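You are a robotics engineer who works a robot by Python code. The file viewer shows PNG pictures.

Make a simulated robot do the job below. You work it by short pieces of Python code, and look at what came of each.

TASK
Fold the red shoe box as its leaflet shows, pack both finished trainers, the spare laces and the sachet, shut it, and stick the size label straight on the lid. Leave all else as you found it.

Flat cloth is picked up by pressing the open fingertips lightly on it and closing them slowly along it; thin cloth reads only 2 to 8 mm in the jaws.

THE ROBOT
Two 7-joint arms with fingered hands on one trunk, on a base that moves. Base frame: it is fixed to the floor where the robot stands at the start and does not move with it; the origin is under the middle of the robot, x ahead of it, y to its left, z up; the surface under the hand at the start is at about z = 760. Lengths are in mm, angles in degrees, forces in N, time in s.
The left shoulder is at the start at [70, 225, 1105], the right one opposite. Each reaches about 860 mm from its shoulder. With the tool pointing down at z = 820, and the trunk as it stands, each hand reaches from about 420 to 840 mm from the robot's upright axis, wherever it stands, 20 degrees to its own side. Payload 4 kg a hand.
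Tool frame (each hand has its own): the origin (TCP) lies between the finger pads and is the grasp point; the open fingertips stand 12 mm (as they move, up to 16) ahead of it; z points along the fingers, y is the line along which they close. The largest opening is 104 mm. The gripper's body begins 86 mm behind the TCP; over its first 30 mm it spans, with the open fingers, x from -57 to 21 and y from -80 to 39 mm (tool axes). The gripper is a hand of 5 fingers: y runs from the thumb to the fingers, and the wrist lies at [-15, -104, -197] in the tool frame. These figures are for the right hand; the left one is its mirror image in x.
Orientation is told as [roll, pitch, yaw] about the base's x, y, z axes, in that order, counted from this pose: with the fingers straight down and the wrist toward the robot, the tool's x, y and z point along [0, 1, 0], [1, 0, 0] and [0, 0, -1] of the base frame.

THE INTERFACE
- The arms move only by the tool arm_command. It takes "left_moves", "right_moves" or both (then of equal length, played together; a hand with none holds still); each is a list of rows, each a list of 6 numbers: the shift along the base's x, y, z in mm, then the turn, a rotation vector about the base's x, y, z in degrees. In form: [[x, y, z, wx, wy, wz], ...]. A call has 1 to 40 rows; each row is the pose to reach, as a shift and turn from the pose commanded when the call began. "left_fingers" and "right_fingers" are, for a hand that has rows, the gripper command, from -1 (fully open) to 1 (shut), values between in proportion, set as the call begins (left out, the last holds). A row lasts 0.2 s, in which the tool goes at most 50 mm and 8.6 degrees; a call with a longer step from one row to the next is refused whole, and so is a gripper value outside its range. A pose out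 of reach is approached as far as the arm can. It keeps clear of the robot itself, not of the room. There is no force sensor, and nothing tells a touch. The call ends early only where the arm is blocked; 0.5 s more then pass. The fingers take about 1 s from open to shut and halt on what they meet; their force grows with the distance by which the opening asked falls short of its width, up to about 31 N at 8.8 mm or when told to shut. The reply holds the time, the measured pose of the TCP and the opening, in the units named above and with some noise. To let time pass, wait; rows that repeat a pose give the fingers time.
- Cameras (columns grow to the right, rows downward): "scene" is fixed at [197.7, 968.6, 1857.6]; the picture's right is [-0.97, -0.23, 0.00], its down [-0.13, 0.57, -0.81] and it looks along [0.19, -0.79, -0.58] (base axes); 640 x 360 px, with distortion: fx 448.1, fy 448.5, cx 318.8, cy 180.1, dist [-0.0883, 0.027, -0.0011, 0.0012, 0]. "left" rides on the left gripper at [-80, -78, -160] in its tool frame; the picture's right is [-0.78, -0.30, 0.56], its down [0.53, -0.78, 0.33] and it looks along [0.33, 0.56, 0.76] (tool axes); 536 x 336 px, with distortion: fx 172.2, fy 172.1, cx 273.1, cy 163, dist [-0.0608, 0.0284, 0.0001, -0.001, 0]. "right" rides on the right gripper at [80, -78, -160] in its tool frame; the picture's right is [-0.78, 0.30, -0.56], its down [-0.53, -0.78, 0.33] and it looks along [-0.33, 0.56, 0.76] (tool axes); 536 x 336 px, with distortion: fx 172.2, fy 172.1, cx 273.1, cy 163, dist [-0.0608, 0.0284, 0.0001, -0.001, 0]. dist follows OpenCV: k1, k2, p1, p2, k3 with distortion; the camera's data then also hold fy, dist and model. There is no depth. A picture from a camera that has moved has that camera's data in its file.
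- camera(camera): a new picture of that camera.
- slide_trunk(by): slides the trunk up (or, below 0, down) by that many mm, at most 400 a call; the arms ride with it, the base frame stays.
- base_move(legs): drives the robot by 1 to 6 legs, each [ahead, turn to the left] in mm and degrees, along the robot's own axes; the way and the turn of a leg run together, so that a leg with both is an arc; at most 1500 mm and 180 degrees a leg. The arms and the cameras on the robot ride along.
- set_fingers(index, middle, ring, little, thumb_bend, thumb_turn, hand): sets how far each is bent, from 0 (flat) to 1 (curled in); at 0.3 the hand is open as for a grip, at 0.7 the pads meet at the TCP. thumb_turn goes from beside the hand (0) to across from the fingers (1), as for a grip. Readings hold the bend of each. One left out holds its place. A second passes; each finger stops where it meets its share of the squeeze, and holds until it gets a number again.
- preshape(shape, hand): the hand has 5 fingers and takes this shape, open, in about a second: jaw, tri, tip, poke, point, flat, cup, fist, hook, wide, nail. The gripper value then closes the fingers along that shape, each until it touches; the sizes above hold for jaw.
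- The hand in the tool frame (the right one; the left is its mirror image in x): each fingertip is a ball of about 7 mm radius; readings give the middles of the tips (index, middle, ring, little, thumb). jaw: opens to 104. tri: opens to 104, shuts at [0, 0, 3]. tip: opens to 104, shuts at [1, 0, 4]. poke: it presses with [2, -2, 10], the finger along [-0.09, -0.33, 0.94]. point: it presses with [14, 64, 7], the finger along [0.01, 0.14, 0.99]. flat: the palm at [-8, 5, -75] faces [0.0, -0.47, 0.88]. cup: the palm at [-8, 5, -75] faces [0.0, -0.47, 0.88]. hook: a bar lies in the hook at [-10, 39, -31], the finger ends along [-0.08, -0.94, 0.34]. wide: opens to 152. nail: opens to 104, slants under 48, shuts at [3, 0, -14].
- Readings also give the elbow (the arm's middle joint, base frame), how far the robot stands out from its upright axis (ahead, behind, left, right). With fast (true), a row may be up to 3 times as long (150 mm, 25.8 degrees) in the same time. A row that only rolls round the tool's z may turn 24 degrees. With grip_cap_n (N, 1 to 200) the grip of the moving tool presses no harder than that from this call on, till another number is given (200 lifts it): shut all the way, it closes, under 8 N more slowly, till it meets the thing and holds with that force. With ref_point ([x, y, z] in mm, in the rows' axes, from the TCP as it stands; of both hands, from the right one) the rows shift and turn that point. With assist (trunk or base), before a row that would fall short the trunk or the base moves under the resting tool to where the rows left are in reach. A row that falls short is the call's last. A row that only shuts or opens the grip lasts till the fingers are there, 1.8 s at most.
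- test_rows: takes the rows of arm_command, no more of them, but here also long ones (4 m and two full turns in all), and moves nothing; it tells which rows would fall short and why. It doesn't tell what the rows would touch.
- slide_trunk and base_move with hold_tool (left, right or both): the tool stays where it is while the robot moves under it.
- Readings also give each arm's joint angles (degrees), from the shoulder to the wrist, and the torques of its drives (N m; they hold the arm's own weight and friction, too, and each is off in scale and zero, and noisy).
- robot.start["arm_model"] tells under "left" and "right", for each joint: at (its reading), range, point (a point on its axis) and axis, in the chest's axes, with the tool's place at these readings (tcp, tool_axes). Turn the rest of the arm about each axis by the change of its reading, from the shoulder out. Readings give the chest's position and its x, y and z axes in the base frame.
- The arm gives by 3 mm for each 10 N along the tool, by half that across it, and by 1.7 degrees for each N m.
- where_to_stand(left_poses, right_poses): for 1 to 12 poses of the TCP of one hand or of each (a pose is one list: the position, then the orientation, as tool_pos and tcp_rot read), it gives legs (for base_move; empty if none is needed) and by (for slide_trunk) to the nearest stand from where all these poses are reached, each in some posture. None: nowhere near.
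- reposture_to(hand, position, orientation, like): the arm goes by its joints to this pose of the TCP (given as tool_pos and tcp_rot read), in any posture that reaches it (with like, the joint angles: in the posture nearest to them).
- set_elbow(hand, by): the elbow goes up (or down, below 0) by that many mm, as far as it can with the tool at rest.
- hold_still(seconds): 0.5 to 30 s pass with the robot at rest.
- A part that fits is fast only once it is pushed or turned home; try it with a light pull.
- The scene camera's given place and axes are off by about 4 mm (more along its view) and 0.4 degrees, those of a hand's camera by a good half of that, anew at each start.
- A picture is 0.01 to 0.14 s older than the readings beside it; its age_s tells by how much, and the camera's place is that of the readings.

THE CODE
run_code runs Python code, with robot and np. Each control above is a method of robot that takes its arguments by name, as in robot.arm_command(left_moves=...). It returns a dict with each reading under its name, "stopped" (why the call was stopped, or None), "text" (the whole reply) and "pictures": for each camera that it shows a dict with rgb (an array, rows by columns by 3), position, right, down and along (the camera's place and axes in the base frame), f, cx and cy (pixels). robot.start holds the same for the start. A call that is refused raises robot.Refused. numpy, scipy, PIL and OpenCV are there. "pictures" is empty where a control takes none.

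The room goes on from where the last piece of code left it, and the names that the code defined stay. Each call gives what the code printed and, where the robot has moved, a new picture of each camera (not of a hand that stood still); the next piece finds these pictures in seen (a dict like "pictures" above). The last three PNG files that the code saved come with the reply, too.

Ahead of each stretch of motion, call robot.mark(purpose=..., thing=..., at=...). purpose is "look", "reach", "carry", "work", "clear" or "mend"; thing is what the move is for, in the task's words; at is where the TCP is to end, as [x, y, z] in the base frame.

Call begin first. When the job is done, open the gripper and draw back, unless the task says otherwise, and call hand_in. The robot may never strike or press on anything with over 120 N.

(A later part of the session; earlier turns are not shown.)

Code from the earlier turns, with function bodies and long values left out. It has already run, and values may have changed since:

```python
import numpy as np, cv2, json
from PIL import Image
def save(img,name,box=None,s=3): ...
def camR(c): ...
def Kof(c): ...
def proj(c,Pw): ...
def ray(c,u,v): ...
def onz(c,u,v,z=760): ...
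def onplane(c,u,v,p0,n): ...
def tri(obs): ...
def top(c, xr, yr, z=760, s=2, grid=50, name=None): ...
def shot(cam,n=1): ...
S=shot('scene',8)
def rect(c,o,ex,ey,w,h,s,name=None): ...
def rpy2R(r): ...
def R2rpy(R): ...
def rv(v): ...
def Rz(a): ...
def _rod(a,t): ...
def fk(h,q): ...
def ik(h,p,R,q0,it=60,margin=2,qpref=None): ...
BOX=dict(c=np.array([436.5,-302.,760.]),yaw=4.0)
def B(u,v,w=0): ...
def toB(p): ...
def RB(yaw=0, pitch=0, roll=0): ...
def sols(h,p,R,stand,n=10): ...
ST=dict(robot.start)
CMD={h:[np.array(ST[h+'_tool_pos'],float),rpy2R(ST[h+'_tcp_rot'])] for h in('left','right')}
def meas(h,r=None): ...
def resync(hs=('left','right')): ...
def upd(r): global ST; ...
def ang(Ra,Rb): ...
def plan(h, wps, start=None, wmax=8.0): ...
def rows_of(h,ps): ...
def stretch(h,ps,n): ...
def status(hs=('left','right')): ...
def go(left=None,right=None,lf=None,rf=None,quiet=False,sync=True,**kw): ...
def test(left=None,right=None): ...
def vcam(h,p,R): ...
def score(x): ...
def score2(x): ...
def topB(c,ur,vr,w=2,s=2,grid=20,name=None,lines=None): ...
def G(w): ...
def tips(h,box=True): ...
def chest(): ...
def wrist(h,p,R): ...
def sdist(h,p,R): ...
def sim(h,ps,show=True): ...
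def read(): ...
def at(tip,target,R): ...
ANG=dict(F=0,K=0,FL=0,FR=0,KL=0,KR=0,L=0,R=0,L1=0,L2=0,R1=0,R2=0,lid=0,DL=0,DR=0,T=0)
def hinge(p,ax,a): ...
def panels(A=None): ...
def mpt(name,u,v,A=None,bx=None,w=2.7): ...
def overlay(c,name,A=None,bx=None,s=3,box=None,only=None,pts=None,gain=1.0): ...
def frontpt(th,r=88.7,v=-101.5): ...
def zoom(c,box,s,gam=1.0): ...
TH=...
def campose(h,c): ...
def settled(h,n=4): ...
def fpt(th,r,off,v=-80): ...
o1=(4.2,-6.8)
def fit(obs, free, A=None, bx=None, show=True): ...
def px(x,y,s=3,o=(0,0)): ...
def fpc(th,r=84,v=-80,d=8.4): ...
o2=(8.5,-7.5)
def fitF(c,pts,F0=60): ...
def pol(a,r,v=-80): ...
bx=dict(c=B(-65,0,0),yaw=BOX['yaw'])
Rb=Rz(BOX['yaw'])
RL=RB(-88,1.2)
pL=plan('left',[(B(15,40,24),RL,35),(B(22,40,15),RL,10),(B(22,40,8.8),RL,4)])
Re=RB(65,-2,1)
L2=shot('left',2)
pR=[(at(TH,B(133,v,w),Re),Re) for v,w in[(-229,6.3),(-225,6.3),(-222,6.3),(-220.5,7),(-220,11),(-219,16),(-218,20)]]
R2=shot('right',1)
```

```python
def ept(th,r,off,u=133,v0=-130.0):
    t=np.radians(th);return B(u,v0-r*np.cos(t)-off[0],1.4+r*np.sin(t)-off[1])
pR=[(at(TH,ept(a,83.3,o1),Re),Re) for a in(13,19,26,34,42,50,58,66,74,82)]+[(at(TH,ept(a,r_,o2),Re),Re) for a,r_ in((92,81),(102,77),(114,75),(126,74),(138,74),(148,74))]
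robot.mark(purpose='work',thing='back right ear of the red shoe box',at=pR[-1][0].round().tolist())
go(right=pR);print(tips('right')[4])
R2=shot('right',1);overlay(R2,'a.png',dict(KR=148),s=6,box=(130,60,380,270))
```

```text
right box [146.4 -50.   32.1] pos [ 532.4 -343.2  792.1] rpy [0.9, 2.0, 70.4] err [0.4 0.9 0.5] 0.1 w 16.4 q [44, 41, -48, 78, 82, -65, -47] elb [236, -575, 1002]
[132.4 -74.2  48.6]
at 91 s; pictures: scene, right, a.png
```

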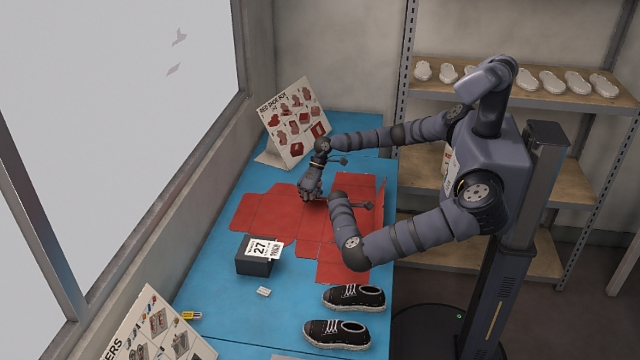

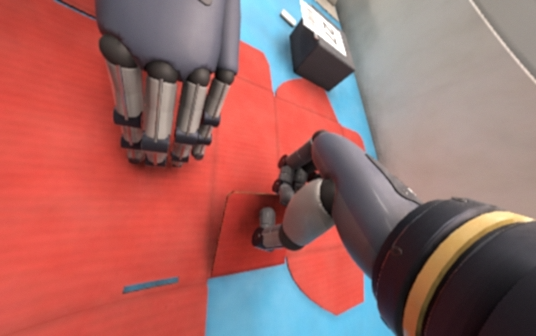

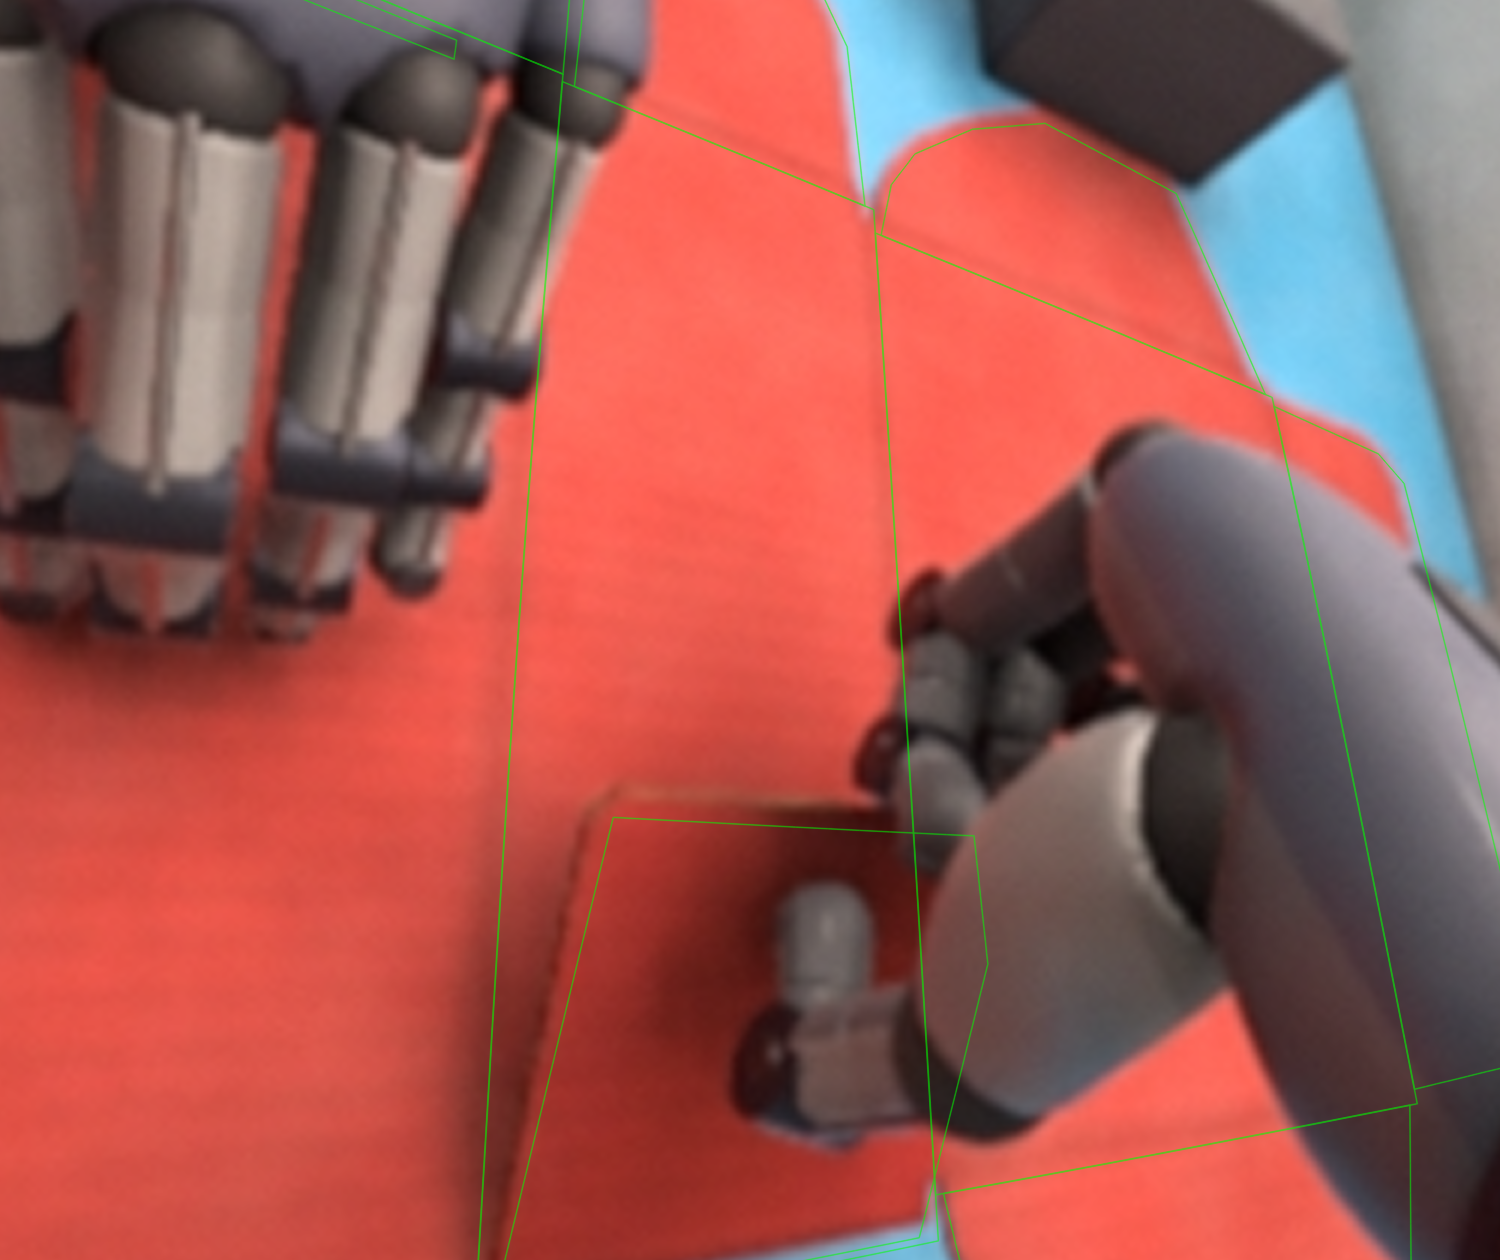

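```python
for a in(160,168,174):
    go(right=[(at(TH,ept(a,74,o2),Re),Re)]*2)
    ez=meas('right')[0][2]-CMD['right'][0][2]
    if ez>4: break
amax=a;print(amax,tips('right')[4])
R2=shot('right',1);overlay(R2,'a.png',dict(KR=amax),s=6,box=(130,60,380,270))
```

```text
right box [146.8 -43.9  18.1] pos [ 532.3 -337.1  778.1] rpy [0.9, 2.0, 70.3] err [0.9 0.2 0.4] 0.2 w 16.4 q [44, 40, -50, 77, 82, -63, -47] elb [241, -574, 1000]
right box [146.3 -41.1   8.6] pos [ 531.5 -334.4  768.6] rpy [0.9, 2.0, 70.3] err [0.3 0.1 0.8] 0.2 w 16.2 q [43, 39, -50, 76, 82, -62, -48] elb [239, -569, 997]
right box [146.8 -39.9   4. ] pos [ 531.9 -333.1  764. ] rpy [0.7, 1.8, 70.4] err [0.9 0.1 3.9] 0.4 w 15.9 q [43, 39, -50, 75, 81, -62, -48] elb [239, -567, 996]
174 [132.8 -64.1  20.4]
at 96 s; pictures: scene, right, a.png
```

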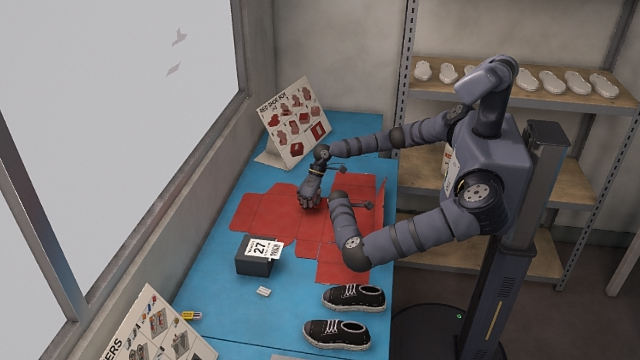

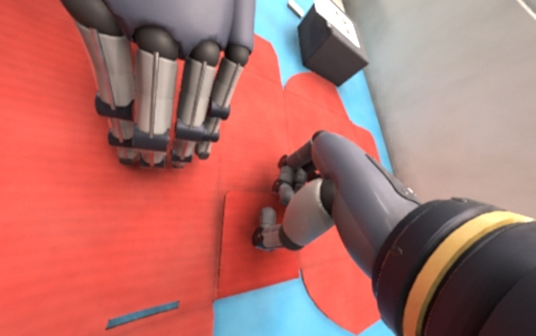

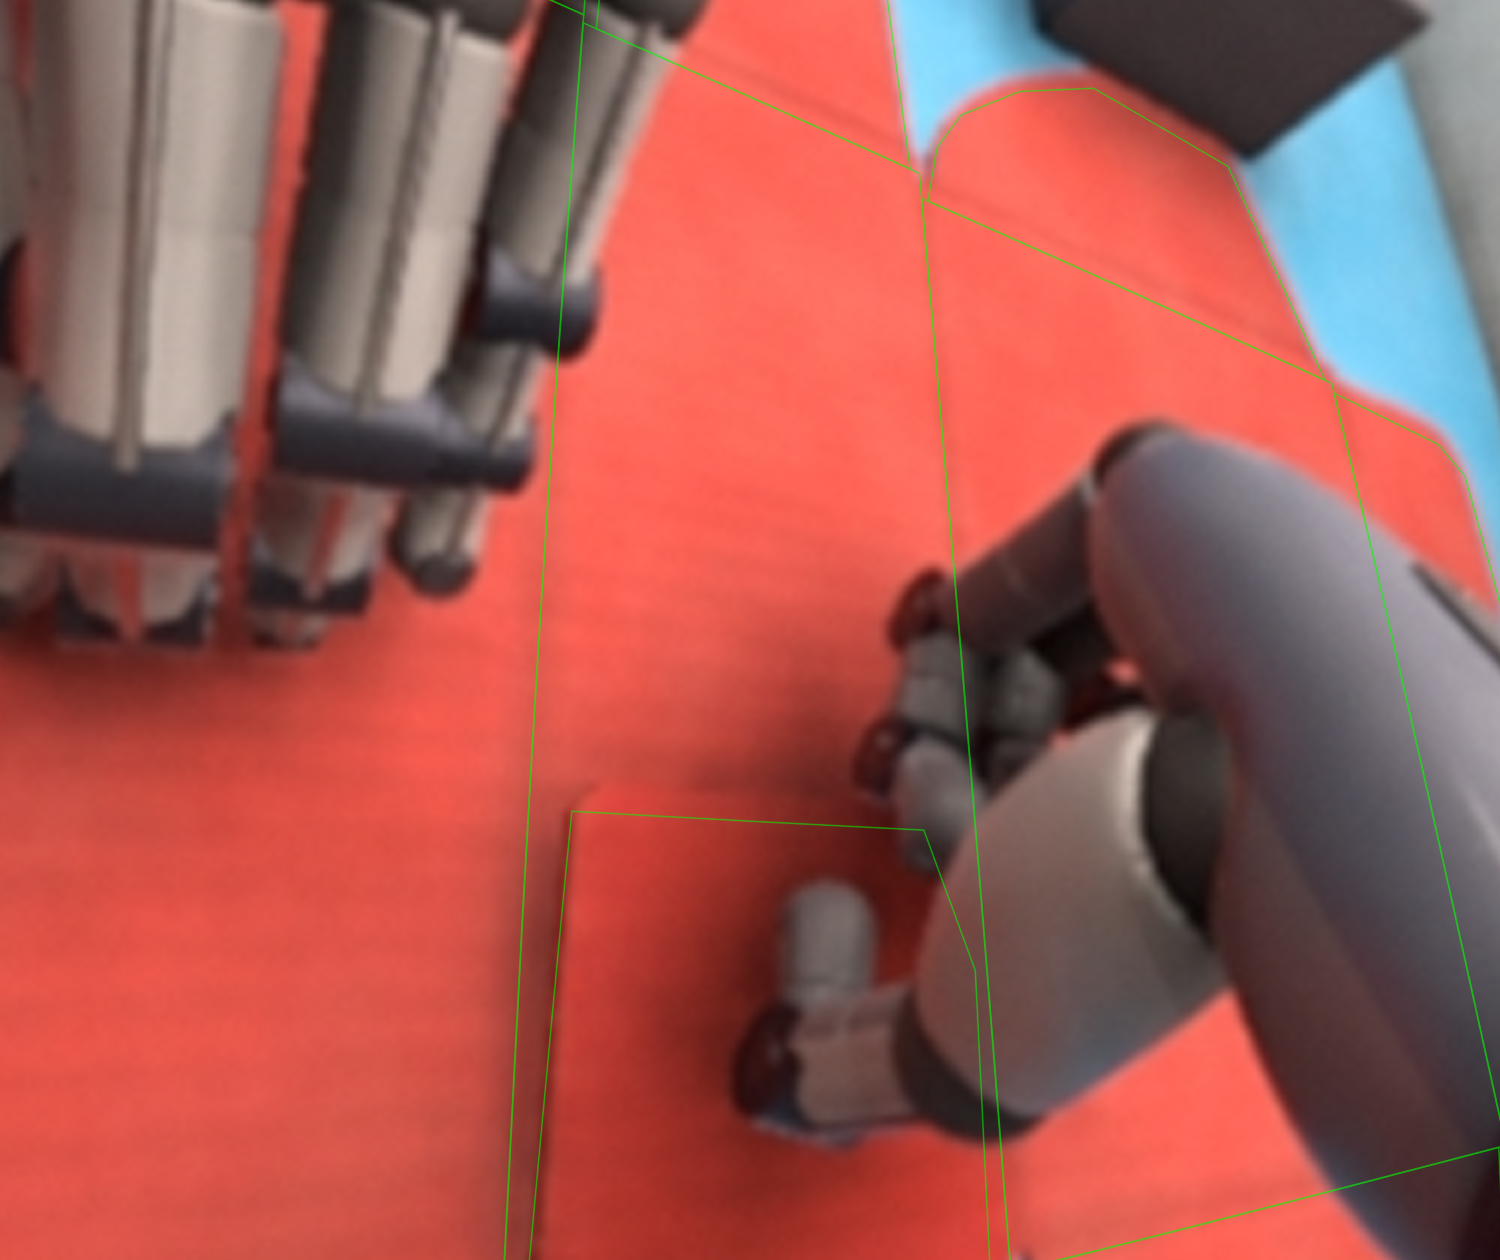

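```python
BOX['c']=B(-0.8,1.2,0);BOX['yaw']+=0.3
def epol(a,r,u=133): t=np.radians(a);return B(u,-130.5-r*np.cos(t),1.4+r*np.sin(t))
pR=[(at(TH,ept(a,r_,o2),Re),Re) for a,r_ in((160,74),(142,74),(124,75),(106,76),(92,77))]+[(at(TH,epol(a,r_),Re),Re) for a,r_ in((75,84),(68,90))]
Rp=RB(82,0,0)
pR+=plan('right',[(B(146,-140,112),Rp,25)],start=pR[-1])
robot.mark(purpose='clear',thing='back right ear of the red shoe box',at=pR[-1][0].round().tolist())
go(right=pR);print(tips('right')[4])
R2=shot('right',1);L2=shot('left',1);overlay(R2,'a.png',dict(KR=88),s=6,box=(130,90,380,300));overlay(L2,'b.png',dict(KR=88),s=6,box=(100,30,350,230))
```

```text
right box [ 146.1 -138.6  112.6] pos [ 540.3 -429.5  872.6] rpy [-0.2, 0.0, 88.2] err [0.1 1.4 0.6] 0.5 w 16.0 q [52, 46, -43, 69, 96, -85, -73] elb [244, -599, 1046]
[ 139.7 -166.4  128.1]
at 99 s; pictures: scene, right, a.png, b.png
```

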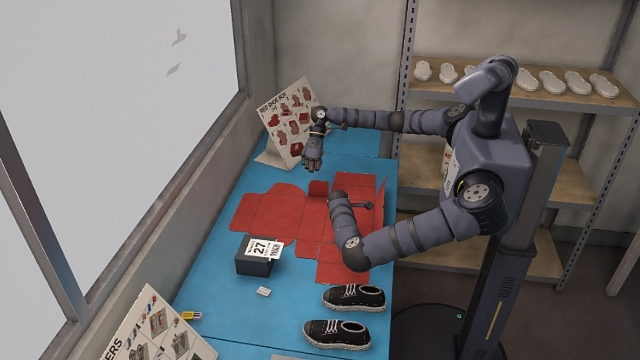

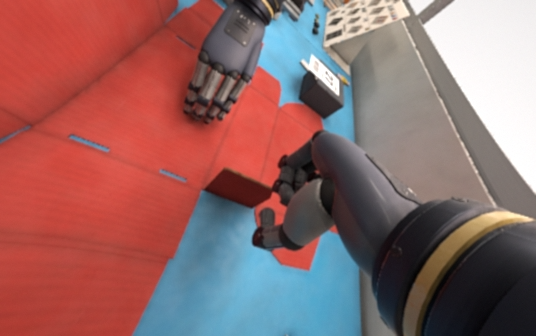

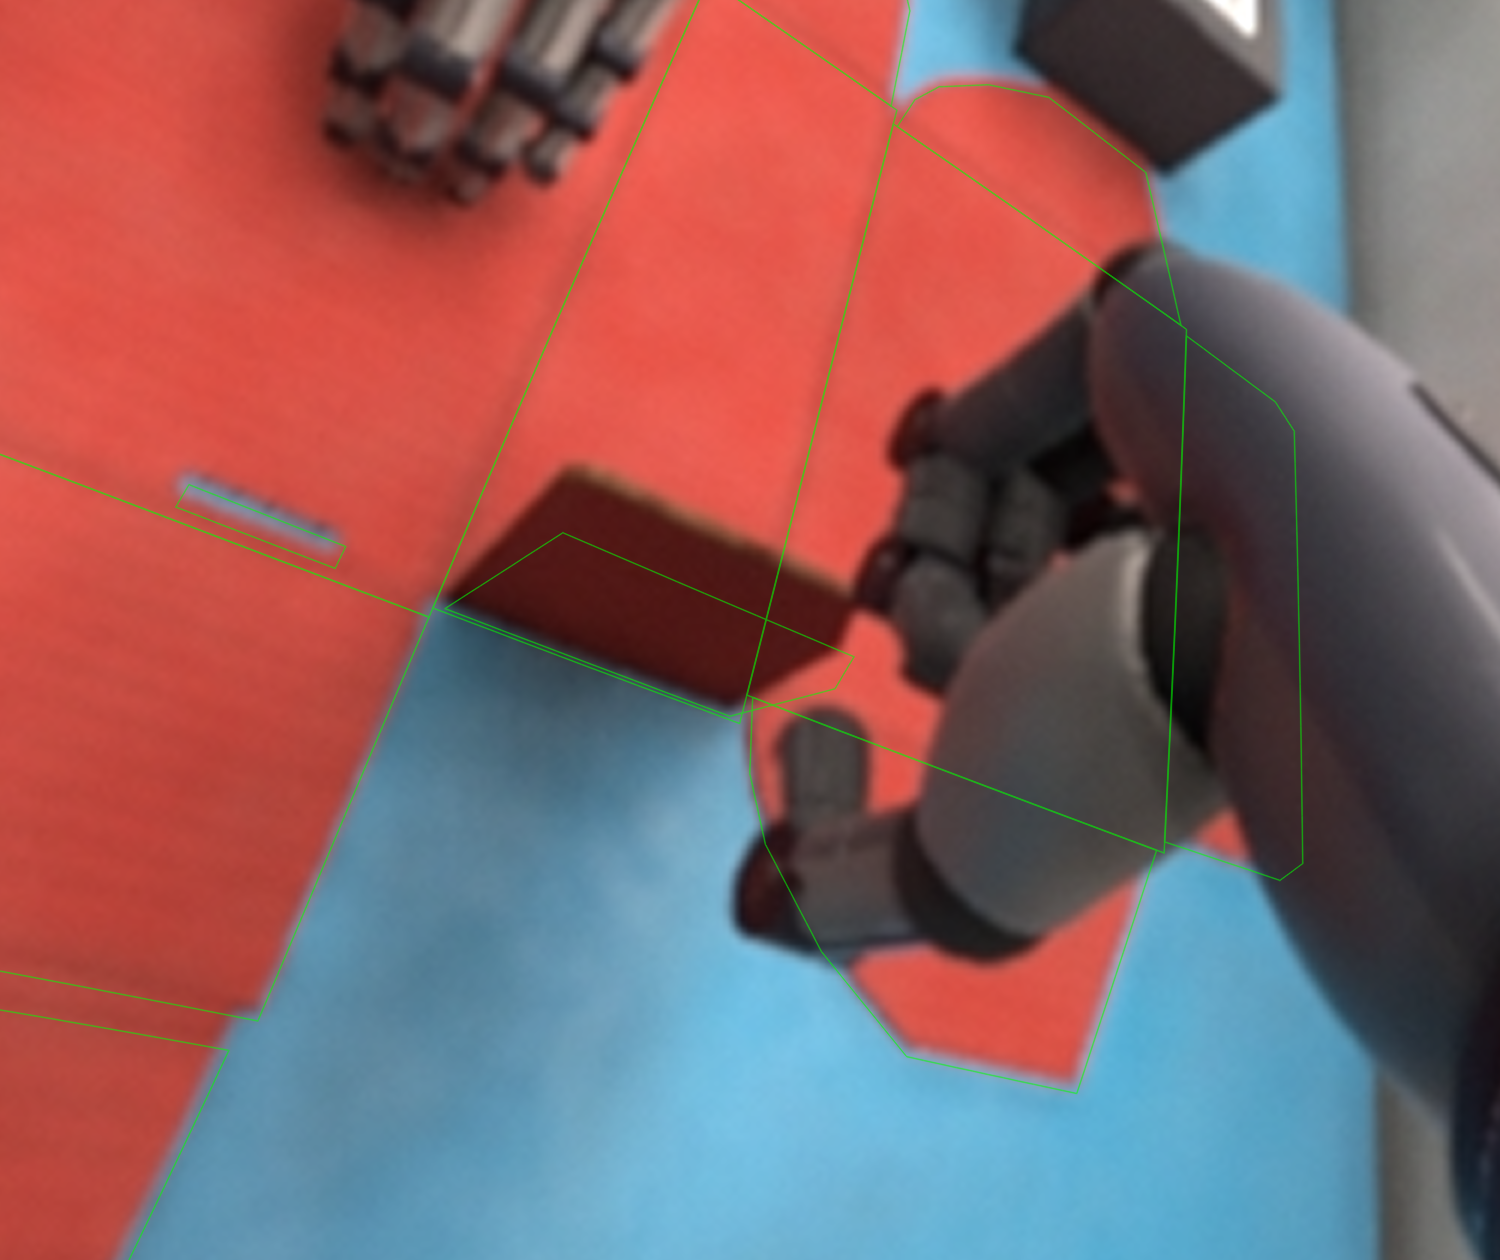

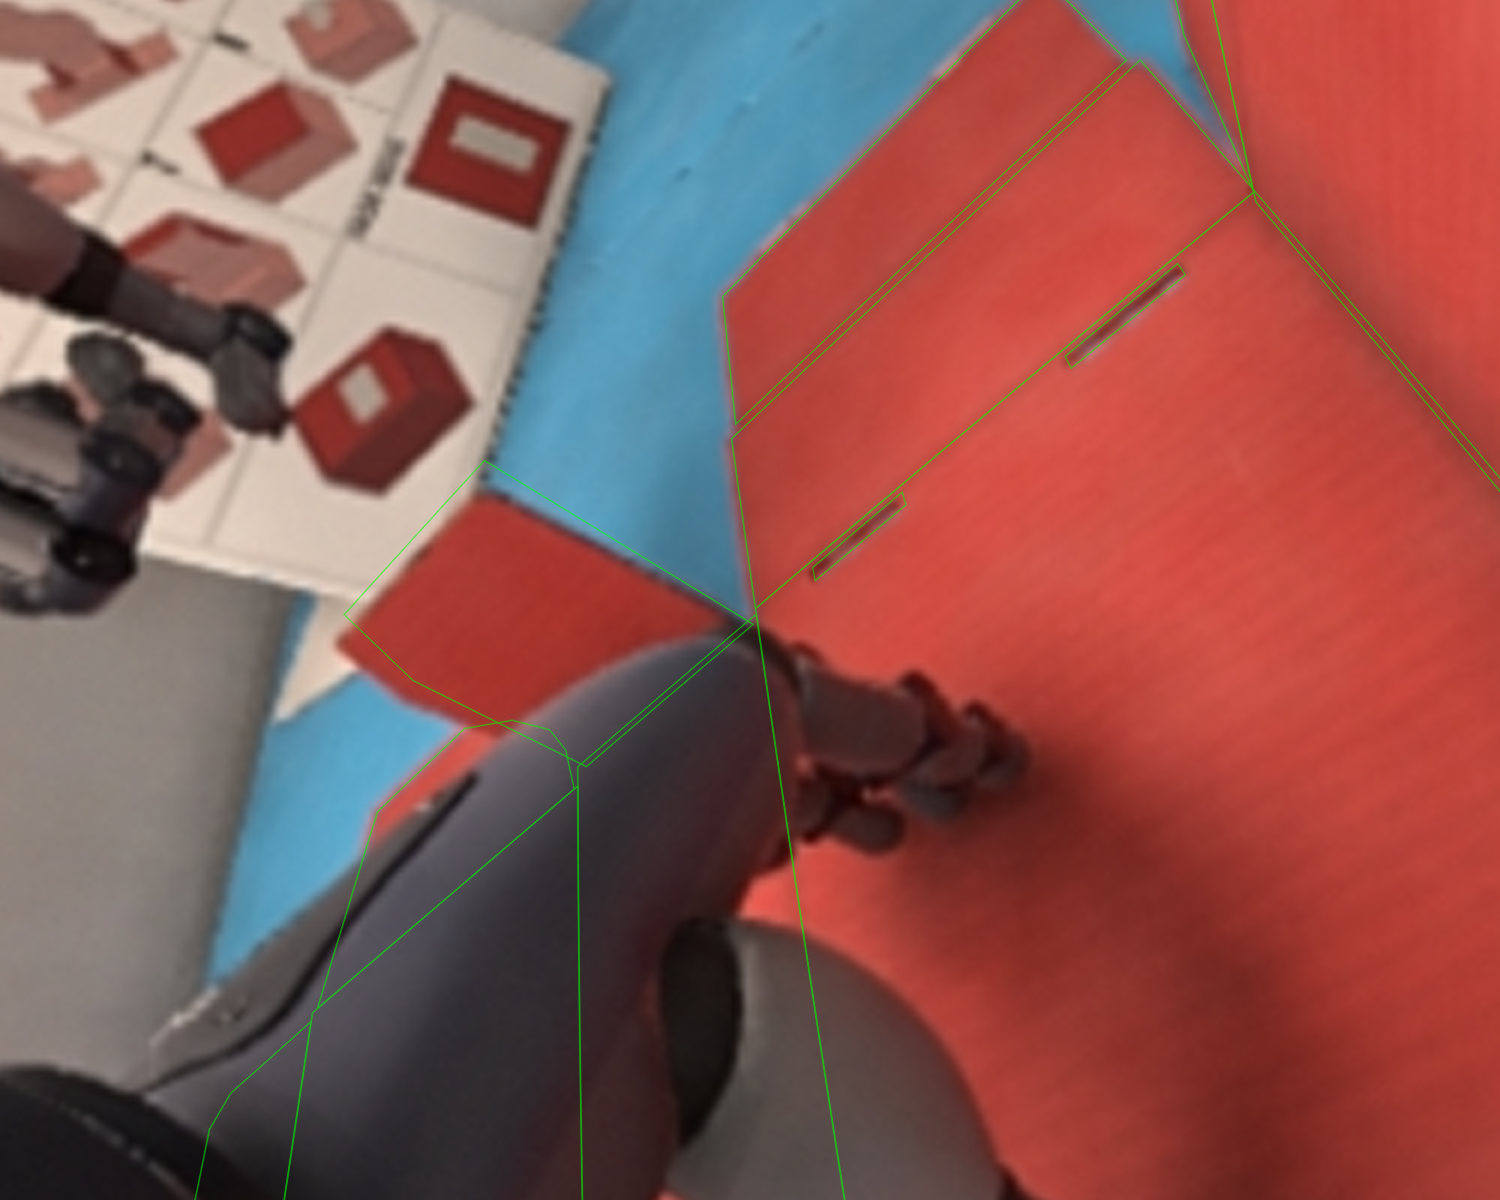

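```python
A1,_=fit([(R2,'KR',99,-218,1.4,*px(572,467,6,(130,90))),(R2,'KR',165,-218,1.4,*px(858,598,6,(130,90))),(L2,'KR',165,-218,2.7,*px(338,646,6,(100,30)))],['KR'],dict(KR=95))
ANG['KR']=A1['KR']
r=upd(robot.preshape(shape='tip',hand='right'));print(ST['right_fingertips'])
vv=-130.5+65*np.sin(np.radians(ANG['KR']-90))
Rp=RB(90,0,0)
# pinch point on the ear: 62 from the bottom crease, 65 up the ear
pP=B(154,vv,66.5+4)
pR=plan('right',[(B(154,vv,100),Rp,14),(pP,Rp,12)])
robot.mark(purpose='reach',thing='back right ear of the red shoe box',at=pP.round().tolist())
go(right=pR,rf=G(40));print(tips('right'))
R2=shot('right',1);overlay(R2,'a.png',s=6,box=(130,90,380,300))
```

```text
{'KR': 97.7} res [3.5 1.7 0.9 0.4 0.4 1.1]
[[2.5, 54.6, 3.3], [-8.8, -3.5, -46.9], [-24.9, -6.9, -55.4], [-36.8, -8.2, -61.8], [1.0, -57.5, 2.0]]
right box [ 153.1 -121.6   70.3] pos [ 545.6 -411.9  830.3] rpy [-0.1, -0.1, 95.7] err [-0.9  0.2 -0.2] 0.2 w 36.7 q [53, 40, -46, 61, 94, -86, -83] elb [267, -570, 1033]
[[ 152.5  -99.8   68. ]
 [ 162.1 -125.9  118.5]
 [ 178.3 -128.3  126.3]
 [ 189.  -130.3  134.1]
 [ 152.6 -145.3   68.6]]
at 104 s; pictures: scene, right, a.png
```

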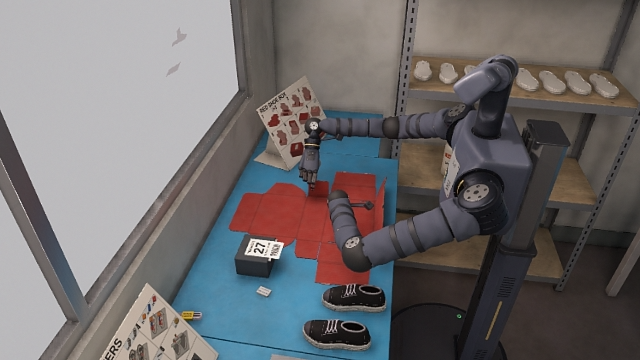

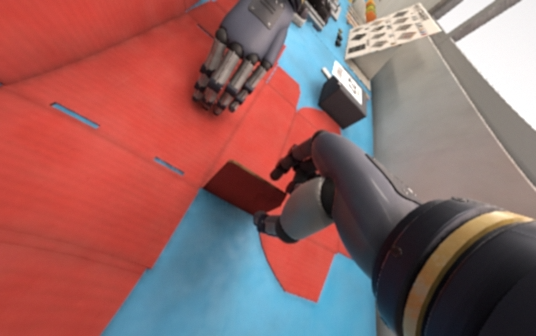

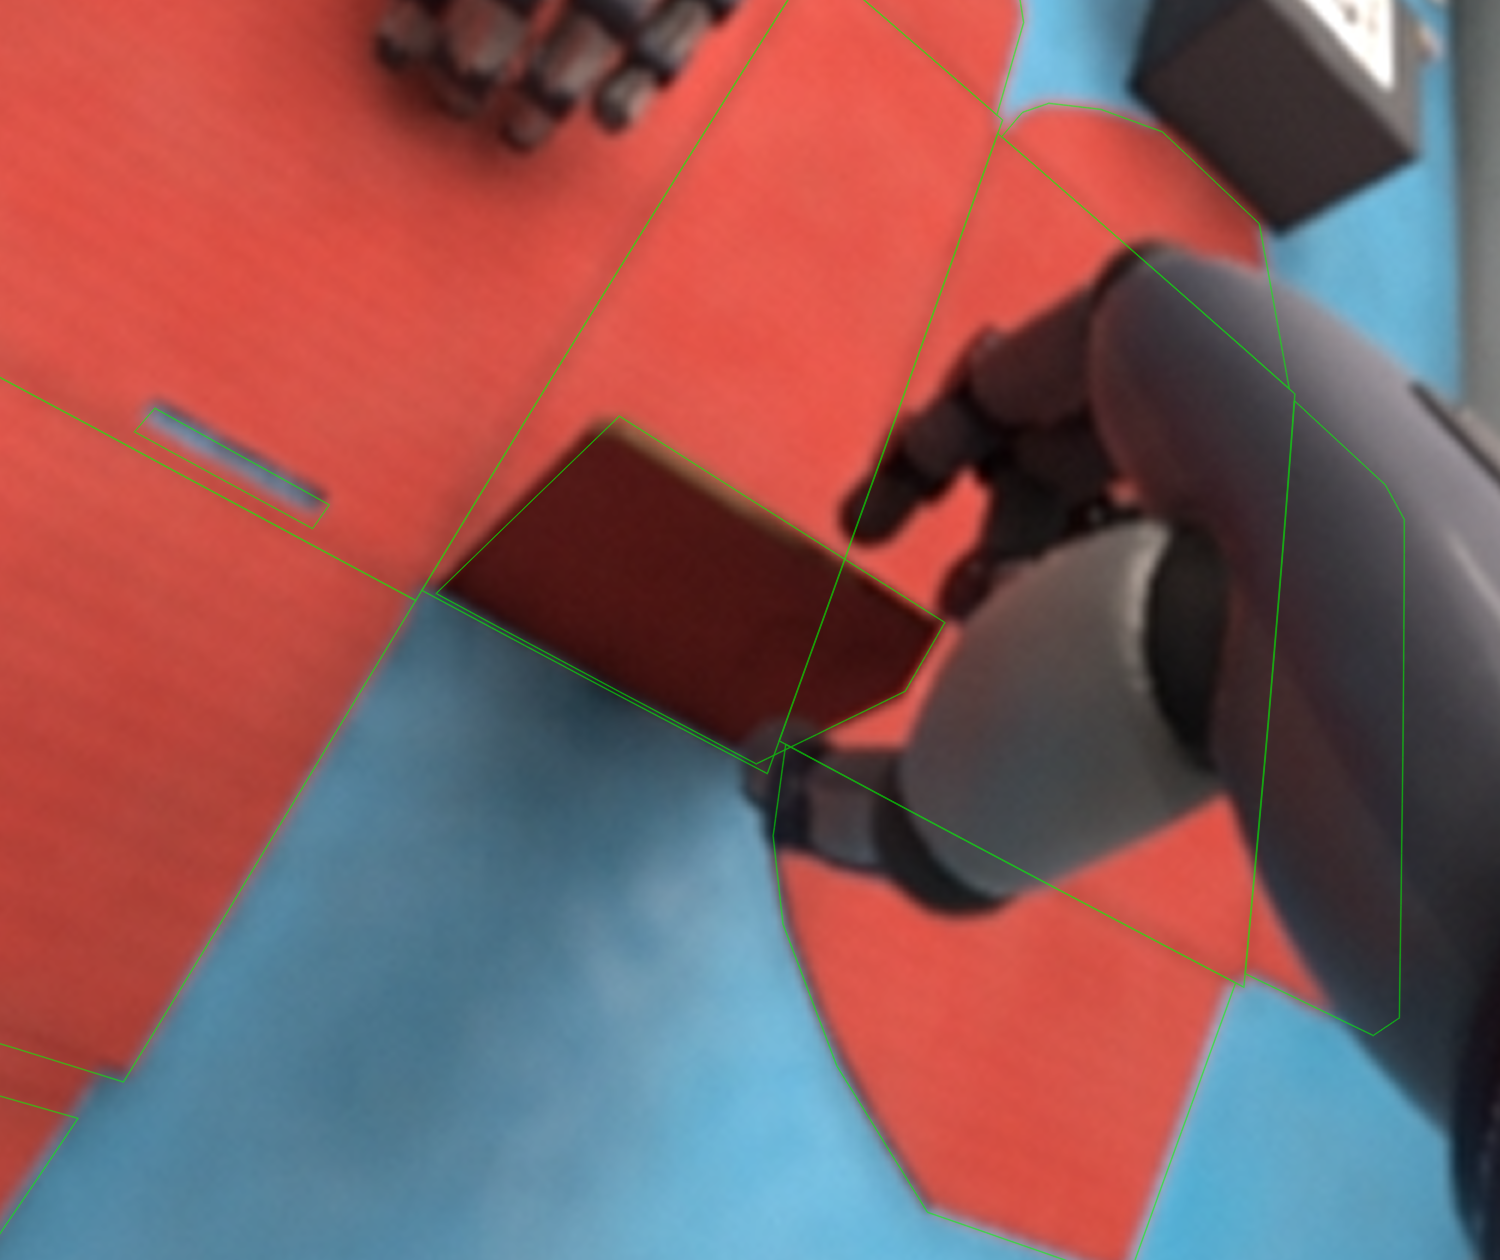

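```python
robot.mark(purpose='work',thing='back wall of the red shoe box',at=B(35,-123,70).round().tolist())
go(right=[tuple(CMD['right'])],rf=1,grip_cap_n=20);print(ST['right_fingertips'])
ft=np.array(ST['right_fingertips']);PT=(ft[0]+ft[4])/2
p0,R0_=CMD['right'];q=toB(p0+R0_@PT);print(q)
a_,b_=q[0]-92,q[2]-1.4
vax=Rz(BOX['yaw'])@np.array([0,-1.,0])
def swing(th,rho=None,dv=0):
    t=np.radians(th);rho=th*28/90 if rho is None else rho;R=rv(vax*rho)@R0_
    return (B(92+a_*np.cos(t)-b_*np.sin(t),q[1]+dv,1.4+a_*np.sin(t)+b_*np.cos(t))-R@PT,R)
pR=[swing(t) for t in(2,6,12,19,27,35,43,51,59,66,72,77,80)]
sim('right',pR)
if ST['right_gripper_width']<8:
    go(right=pR)
    R2=shot('right',1);L2=shot('left',1);S2=shot('scene',1);overlay(R2,'a.png',dict(K=80));overlay(L2,'b.png',dict(K=80));overlay(S2,'c.png',dict(K=80),s=6,box=(220,100,420,300))
```

```text
right box [ 152.7 -120.3   70.5] pos [ 545.  -410.6  830.5] rpy [-0.1, -0.1, 95.6] err [-1.3  1.6  0. ] 0.2 w 0.5 q [53, 40, -46, 61, 94, -86, -83] elb [268, -572, 1034]
[[2.5, 3.6, 2.9], [-6.9, -4.7, -58.3], [-25.0, -6.3, -63.7], [-36.4, -6.6, -70.1], [0.1, -7.6, 2.0]]
[ 152.7        -123.84582136   68.05      ]
(569, 0, [52, 40, -45, 62, 94, -86, -83], [263, -575, 1033])
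(560, 0, [51, 42, -45, 66, 94, -85, -82], [255, -583, 1032])
(545, 0, [49, 45, -44, 71, 94, -83, -81], [243, -595, 1031])
(528, 0, [46, 47, -43, 76, 95, -80, -79], [229, -608, 1031])
(508, 0, [43, 51, -41, 82, 95, -78, -79], [213, -622, 1032])
(489, 0, [40, 54, -40, 88, 96, -74, -78], [196, -635, 1034])
(471, 0, [37, 57, -38, 93, 96, -71, -78], [179, -647, 1037])
(453, 0, [33, 60, -37, 97, 96, -67, -79], [162, -659, 1042])
(436, 0, [29, 63, -36, 101, 96, -62, -79], [145, -669, 1048])
(423, 0, [25, 65, -35, 105, 96, -58, -81], [131, -677, 1054])
(413, 0, [21, 68, -34, 107, 97, -54, -82], [120, -683, 1060])
(406, 0, [19, 69, -34, 109, 97, -50, -83], [111, -687, 1065])
(402, 0, [17, 70, -33, 110, 97, -48, -84], [107, -690, 1069])
(402, 0, [17, 70, -33, 110, 97, -48, -84], [107, -690, 1069])
right box [  43.7 -122.4   85.4] pos [ 436.8 -423.6  845.4] rpy [-25.7, 0.0, 95.5] err [ 6.7 -0.5  9.9] 0.8 w 0.4 q [19, 71, -35, 110, 98, -47, -84] elb [110, -691, 1076]
at 112 s; pictures: scene, right, a.png, b.png, c.png
```

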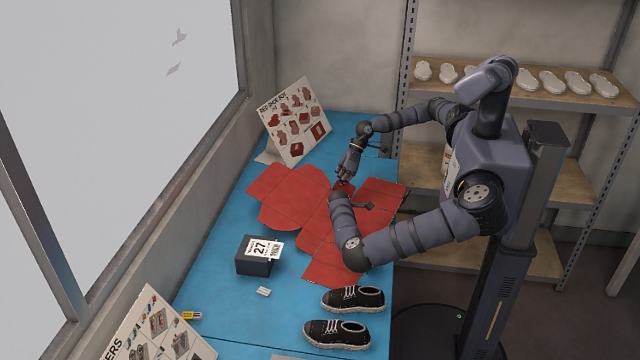

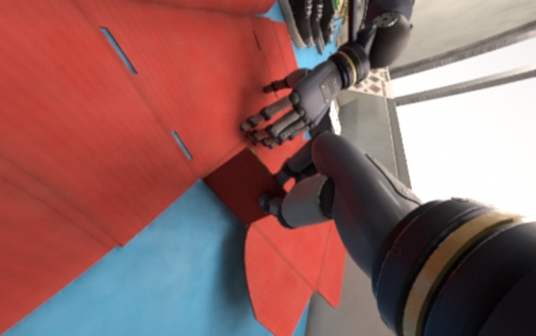

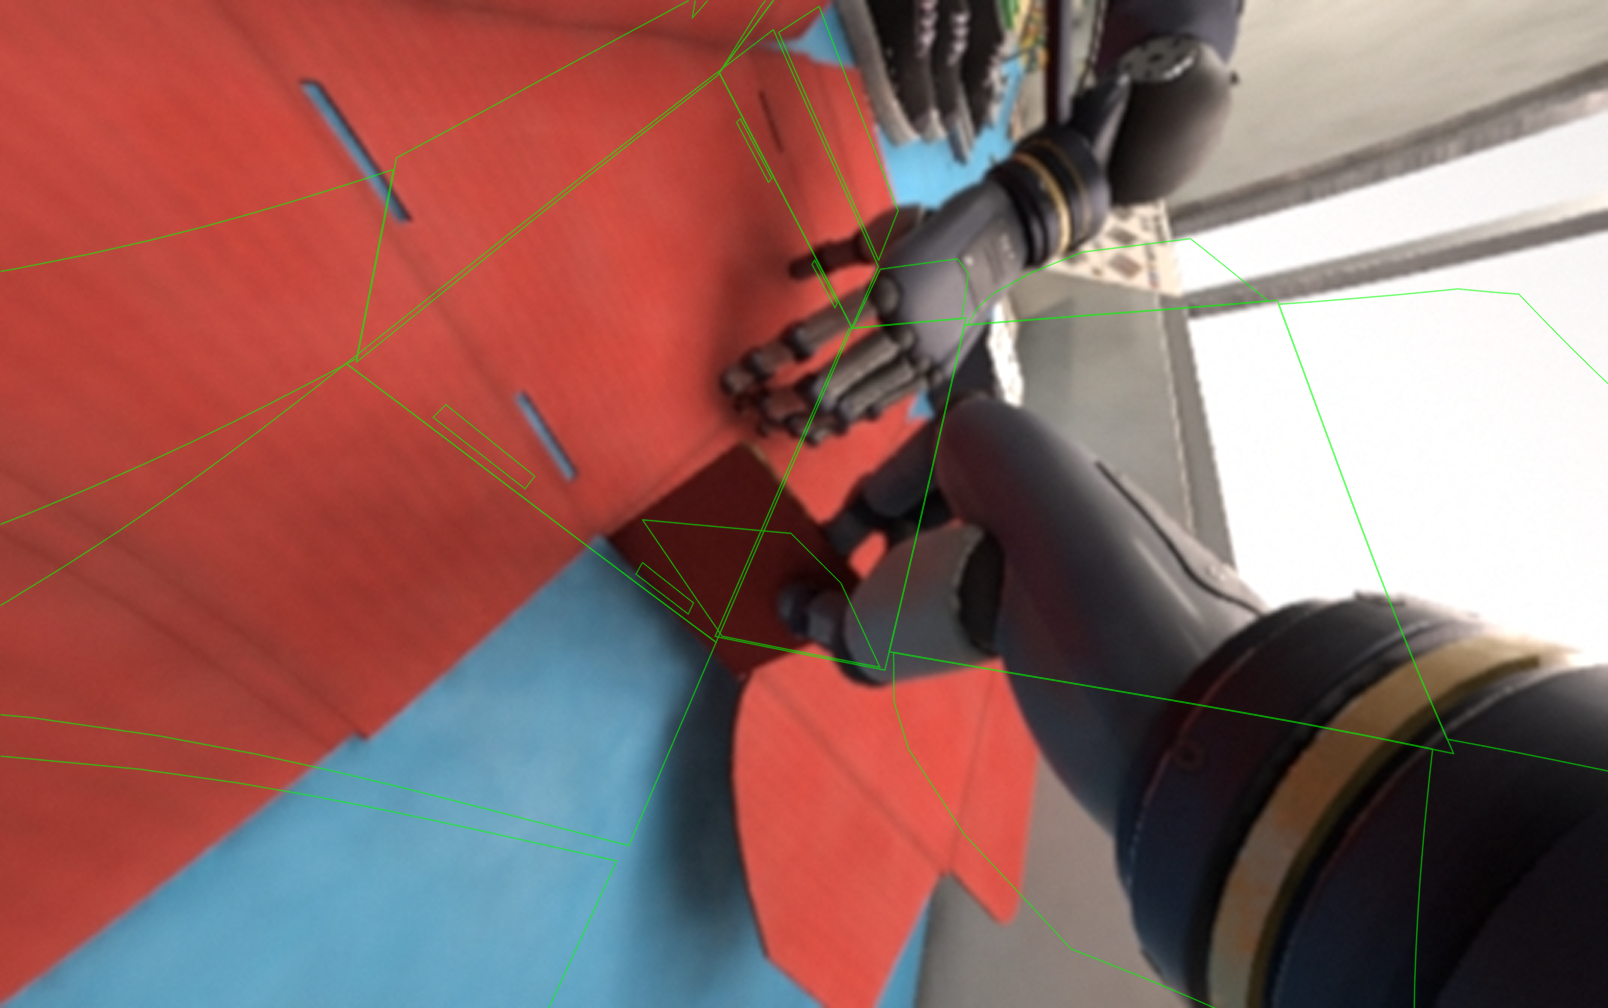

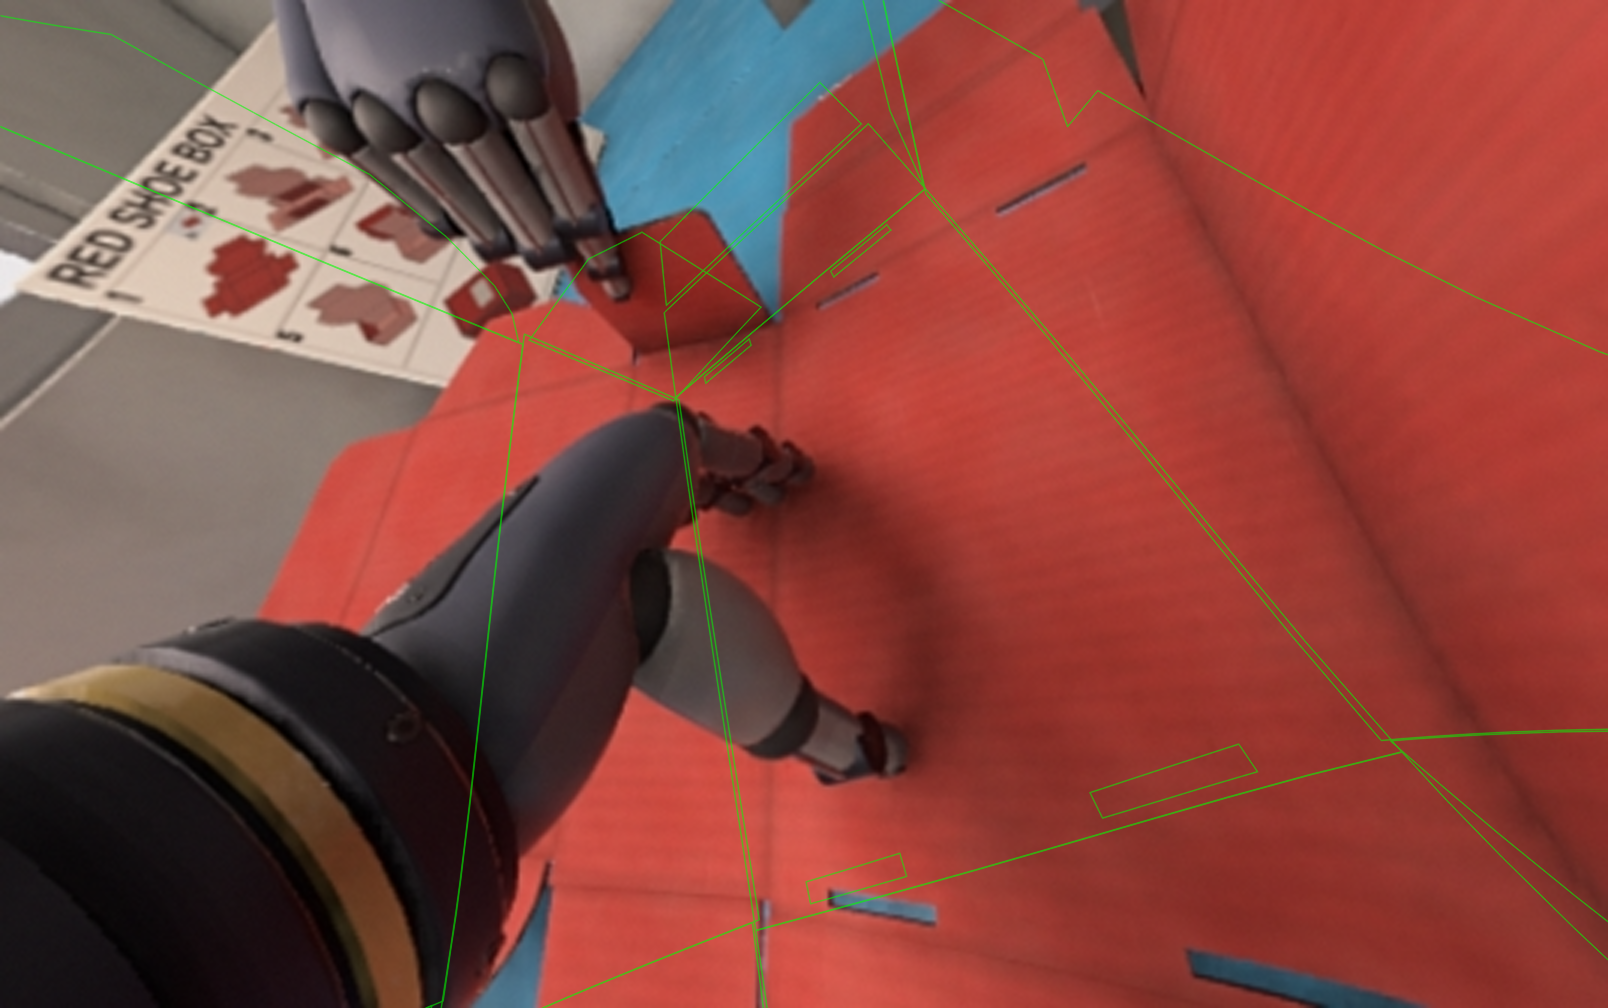

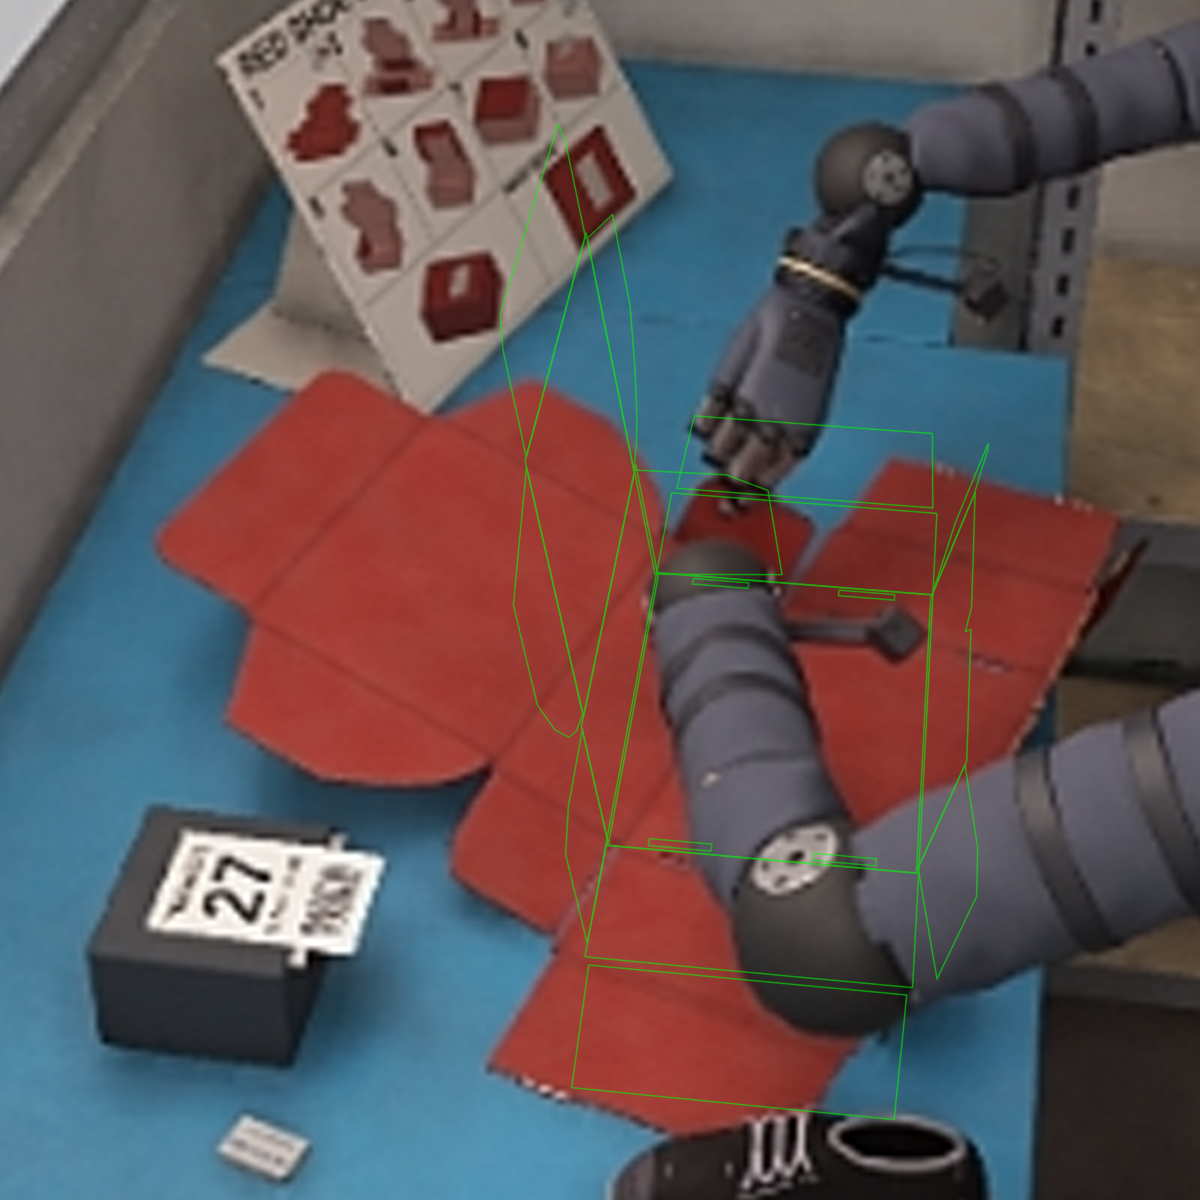

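```python
obs=[(R2,'base',-67,-127,1.4,*px(308,82)),(R2,'base',-30,-127,1.4,*px(404,218)),(R2,'base',30,-127,1.4,*px(521,396)),(R2,'base',67,-127,1.4,*px(573,476)),
(L2,'base',30,-127,1.4,*px(878,275)),(L2,'base',67,-127,1.4,*px(818,307)),(L2,'base',-30,-127,1.4,*px(997,212)),(L2,'base',-67,-127,1.4,*px(1086,166)),(L2,'base',67,127,1.4,*px(831,898)),(L2,'base',30,127,1.4,*px(937,915)),(L2,'base',-30,127,1.4,*px(1189,962))]
A1,bx=fit(obs,['u','v','yaw'])
A1,_=fit([(R2,'K',183,-126,1.4,*px(742,678)),(L2,'K',183,-126,2.7,*px(635,357)),(L2,'K',183,126,2.7,*px(551,868)),(R2,'lid',362,-120,2.7,*px(943,872)),(R2,'KR',99,-218,1.4,*px(745,442)),(L2,'KR',99,-218,1.4,*px(705,210))],['K','lid','KR'],dict(K=20,KR=97),bx)
old=dict(BOX);BOX.update(bx);ANG.update(A1);print(BOX)
print(tips('right'),tips('left'));status()
overlay(R2,'a.png');overlay(L2,'b.png')
S2=shot('scene',4)
a=top(S2,(150,650),(-250,350),s=1.6);b=top(S,(150,650),(-250,350),s=1.6)
Image.fromarray(np.hstack([b,a])).save('c.png')
```

```text
{'u': -43.0, 'v': 28.2, 'yaw': -17.4} res [ 2.4  1.1  2.1  2.  -0.4 -1.3  0.3 -0.1  1.5 -0.8  1.1 -0.7  1.6 -0.4
  1.8 -0.5  0.1 -1.3  0.8 -0.9  0.8 -1.4]
{'K': 19.8, 'lid': -3.7, 'KR': 100.6} res [ 1.7 -2.8  1.  -0.8 -0.9 -0.3  0.2 -1.   2.1 -0.4 -1.5 -1.6]
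{'c': array([ 335.40001618, -282.52569225,  760.        ]), 'yaw': np.float64(-11.698211308698436)}
[[ 125.9 -114.4   81.7]
 [ 111.9 -126.2  140.7]
 [ 124.1 -124.5  154.9]
 [ 132.6 -121.6  164.5]
 [ 130.9 -124.6   83.6]] [[ 72.4 -28.3  12. ]
 [ 87.7 -20.7  11.8]
 [104.4 -18.4  16. ]
 [117.8 -10.2  35.1]
 [ 40.8  81.5  10.5]]
left box [58.8 29.1 13.5] pos [ 398.9 -266.   773.5] rpy [0.2, -1.7, -82.6] err [-1.  -0.8  4.7] 0.5 w 93.6 q [62, 12, -91, 85, 72, -43, -16] elb [288, 130, 1023]
right box [ 127.9 -117.6   85.4] pos [ 436.8 -423.6  845.4] rpy [-25.7, 0.0, 95.5] err [6.5 1.5 9.9] 0.8 w 0.4 q [19, 71, -35, 110, 98, -47, -84] elb [110, -691, 1076]
at 115 s; pictures: a.png, b.png, c.png
```

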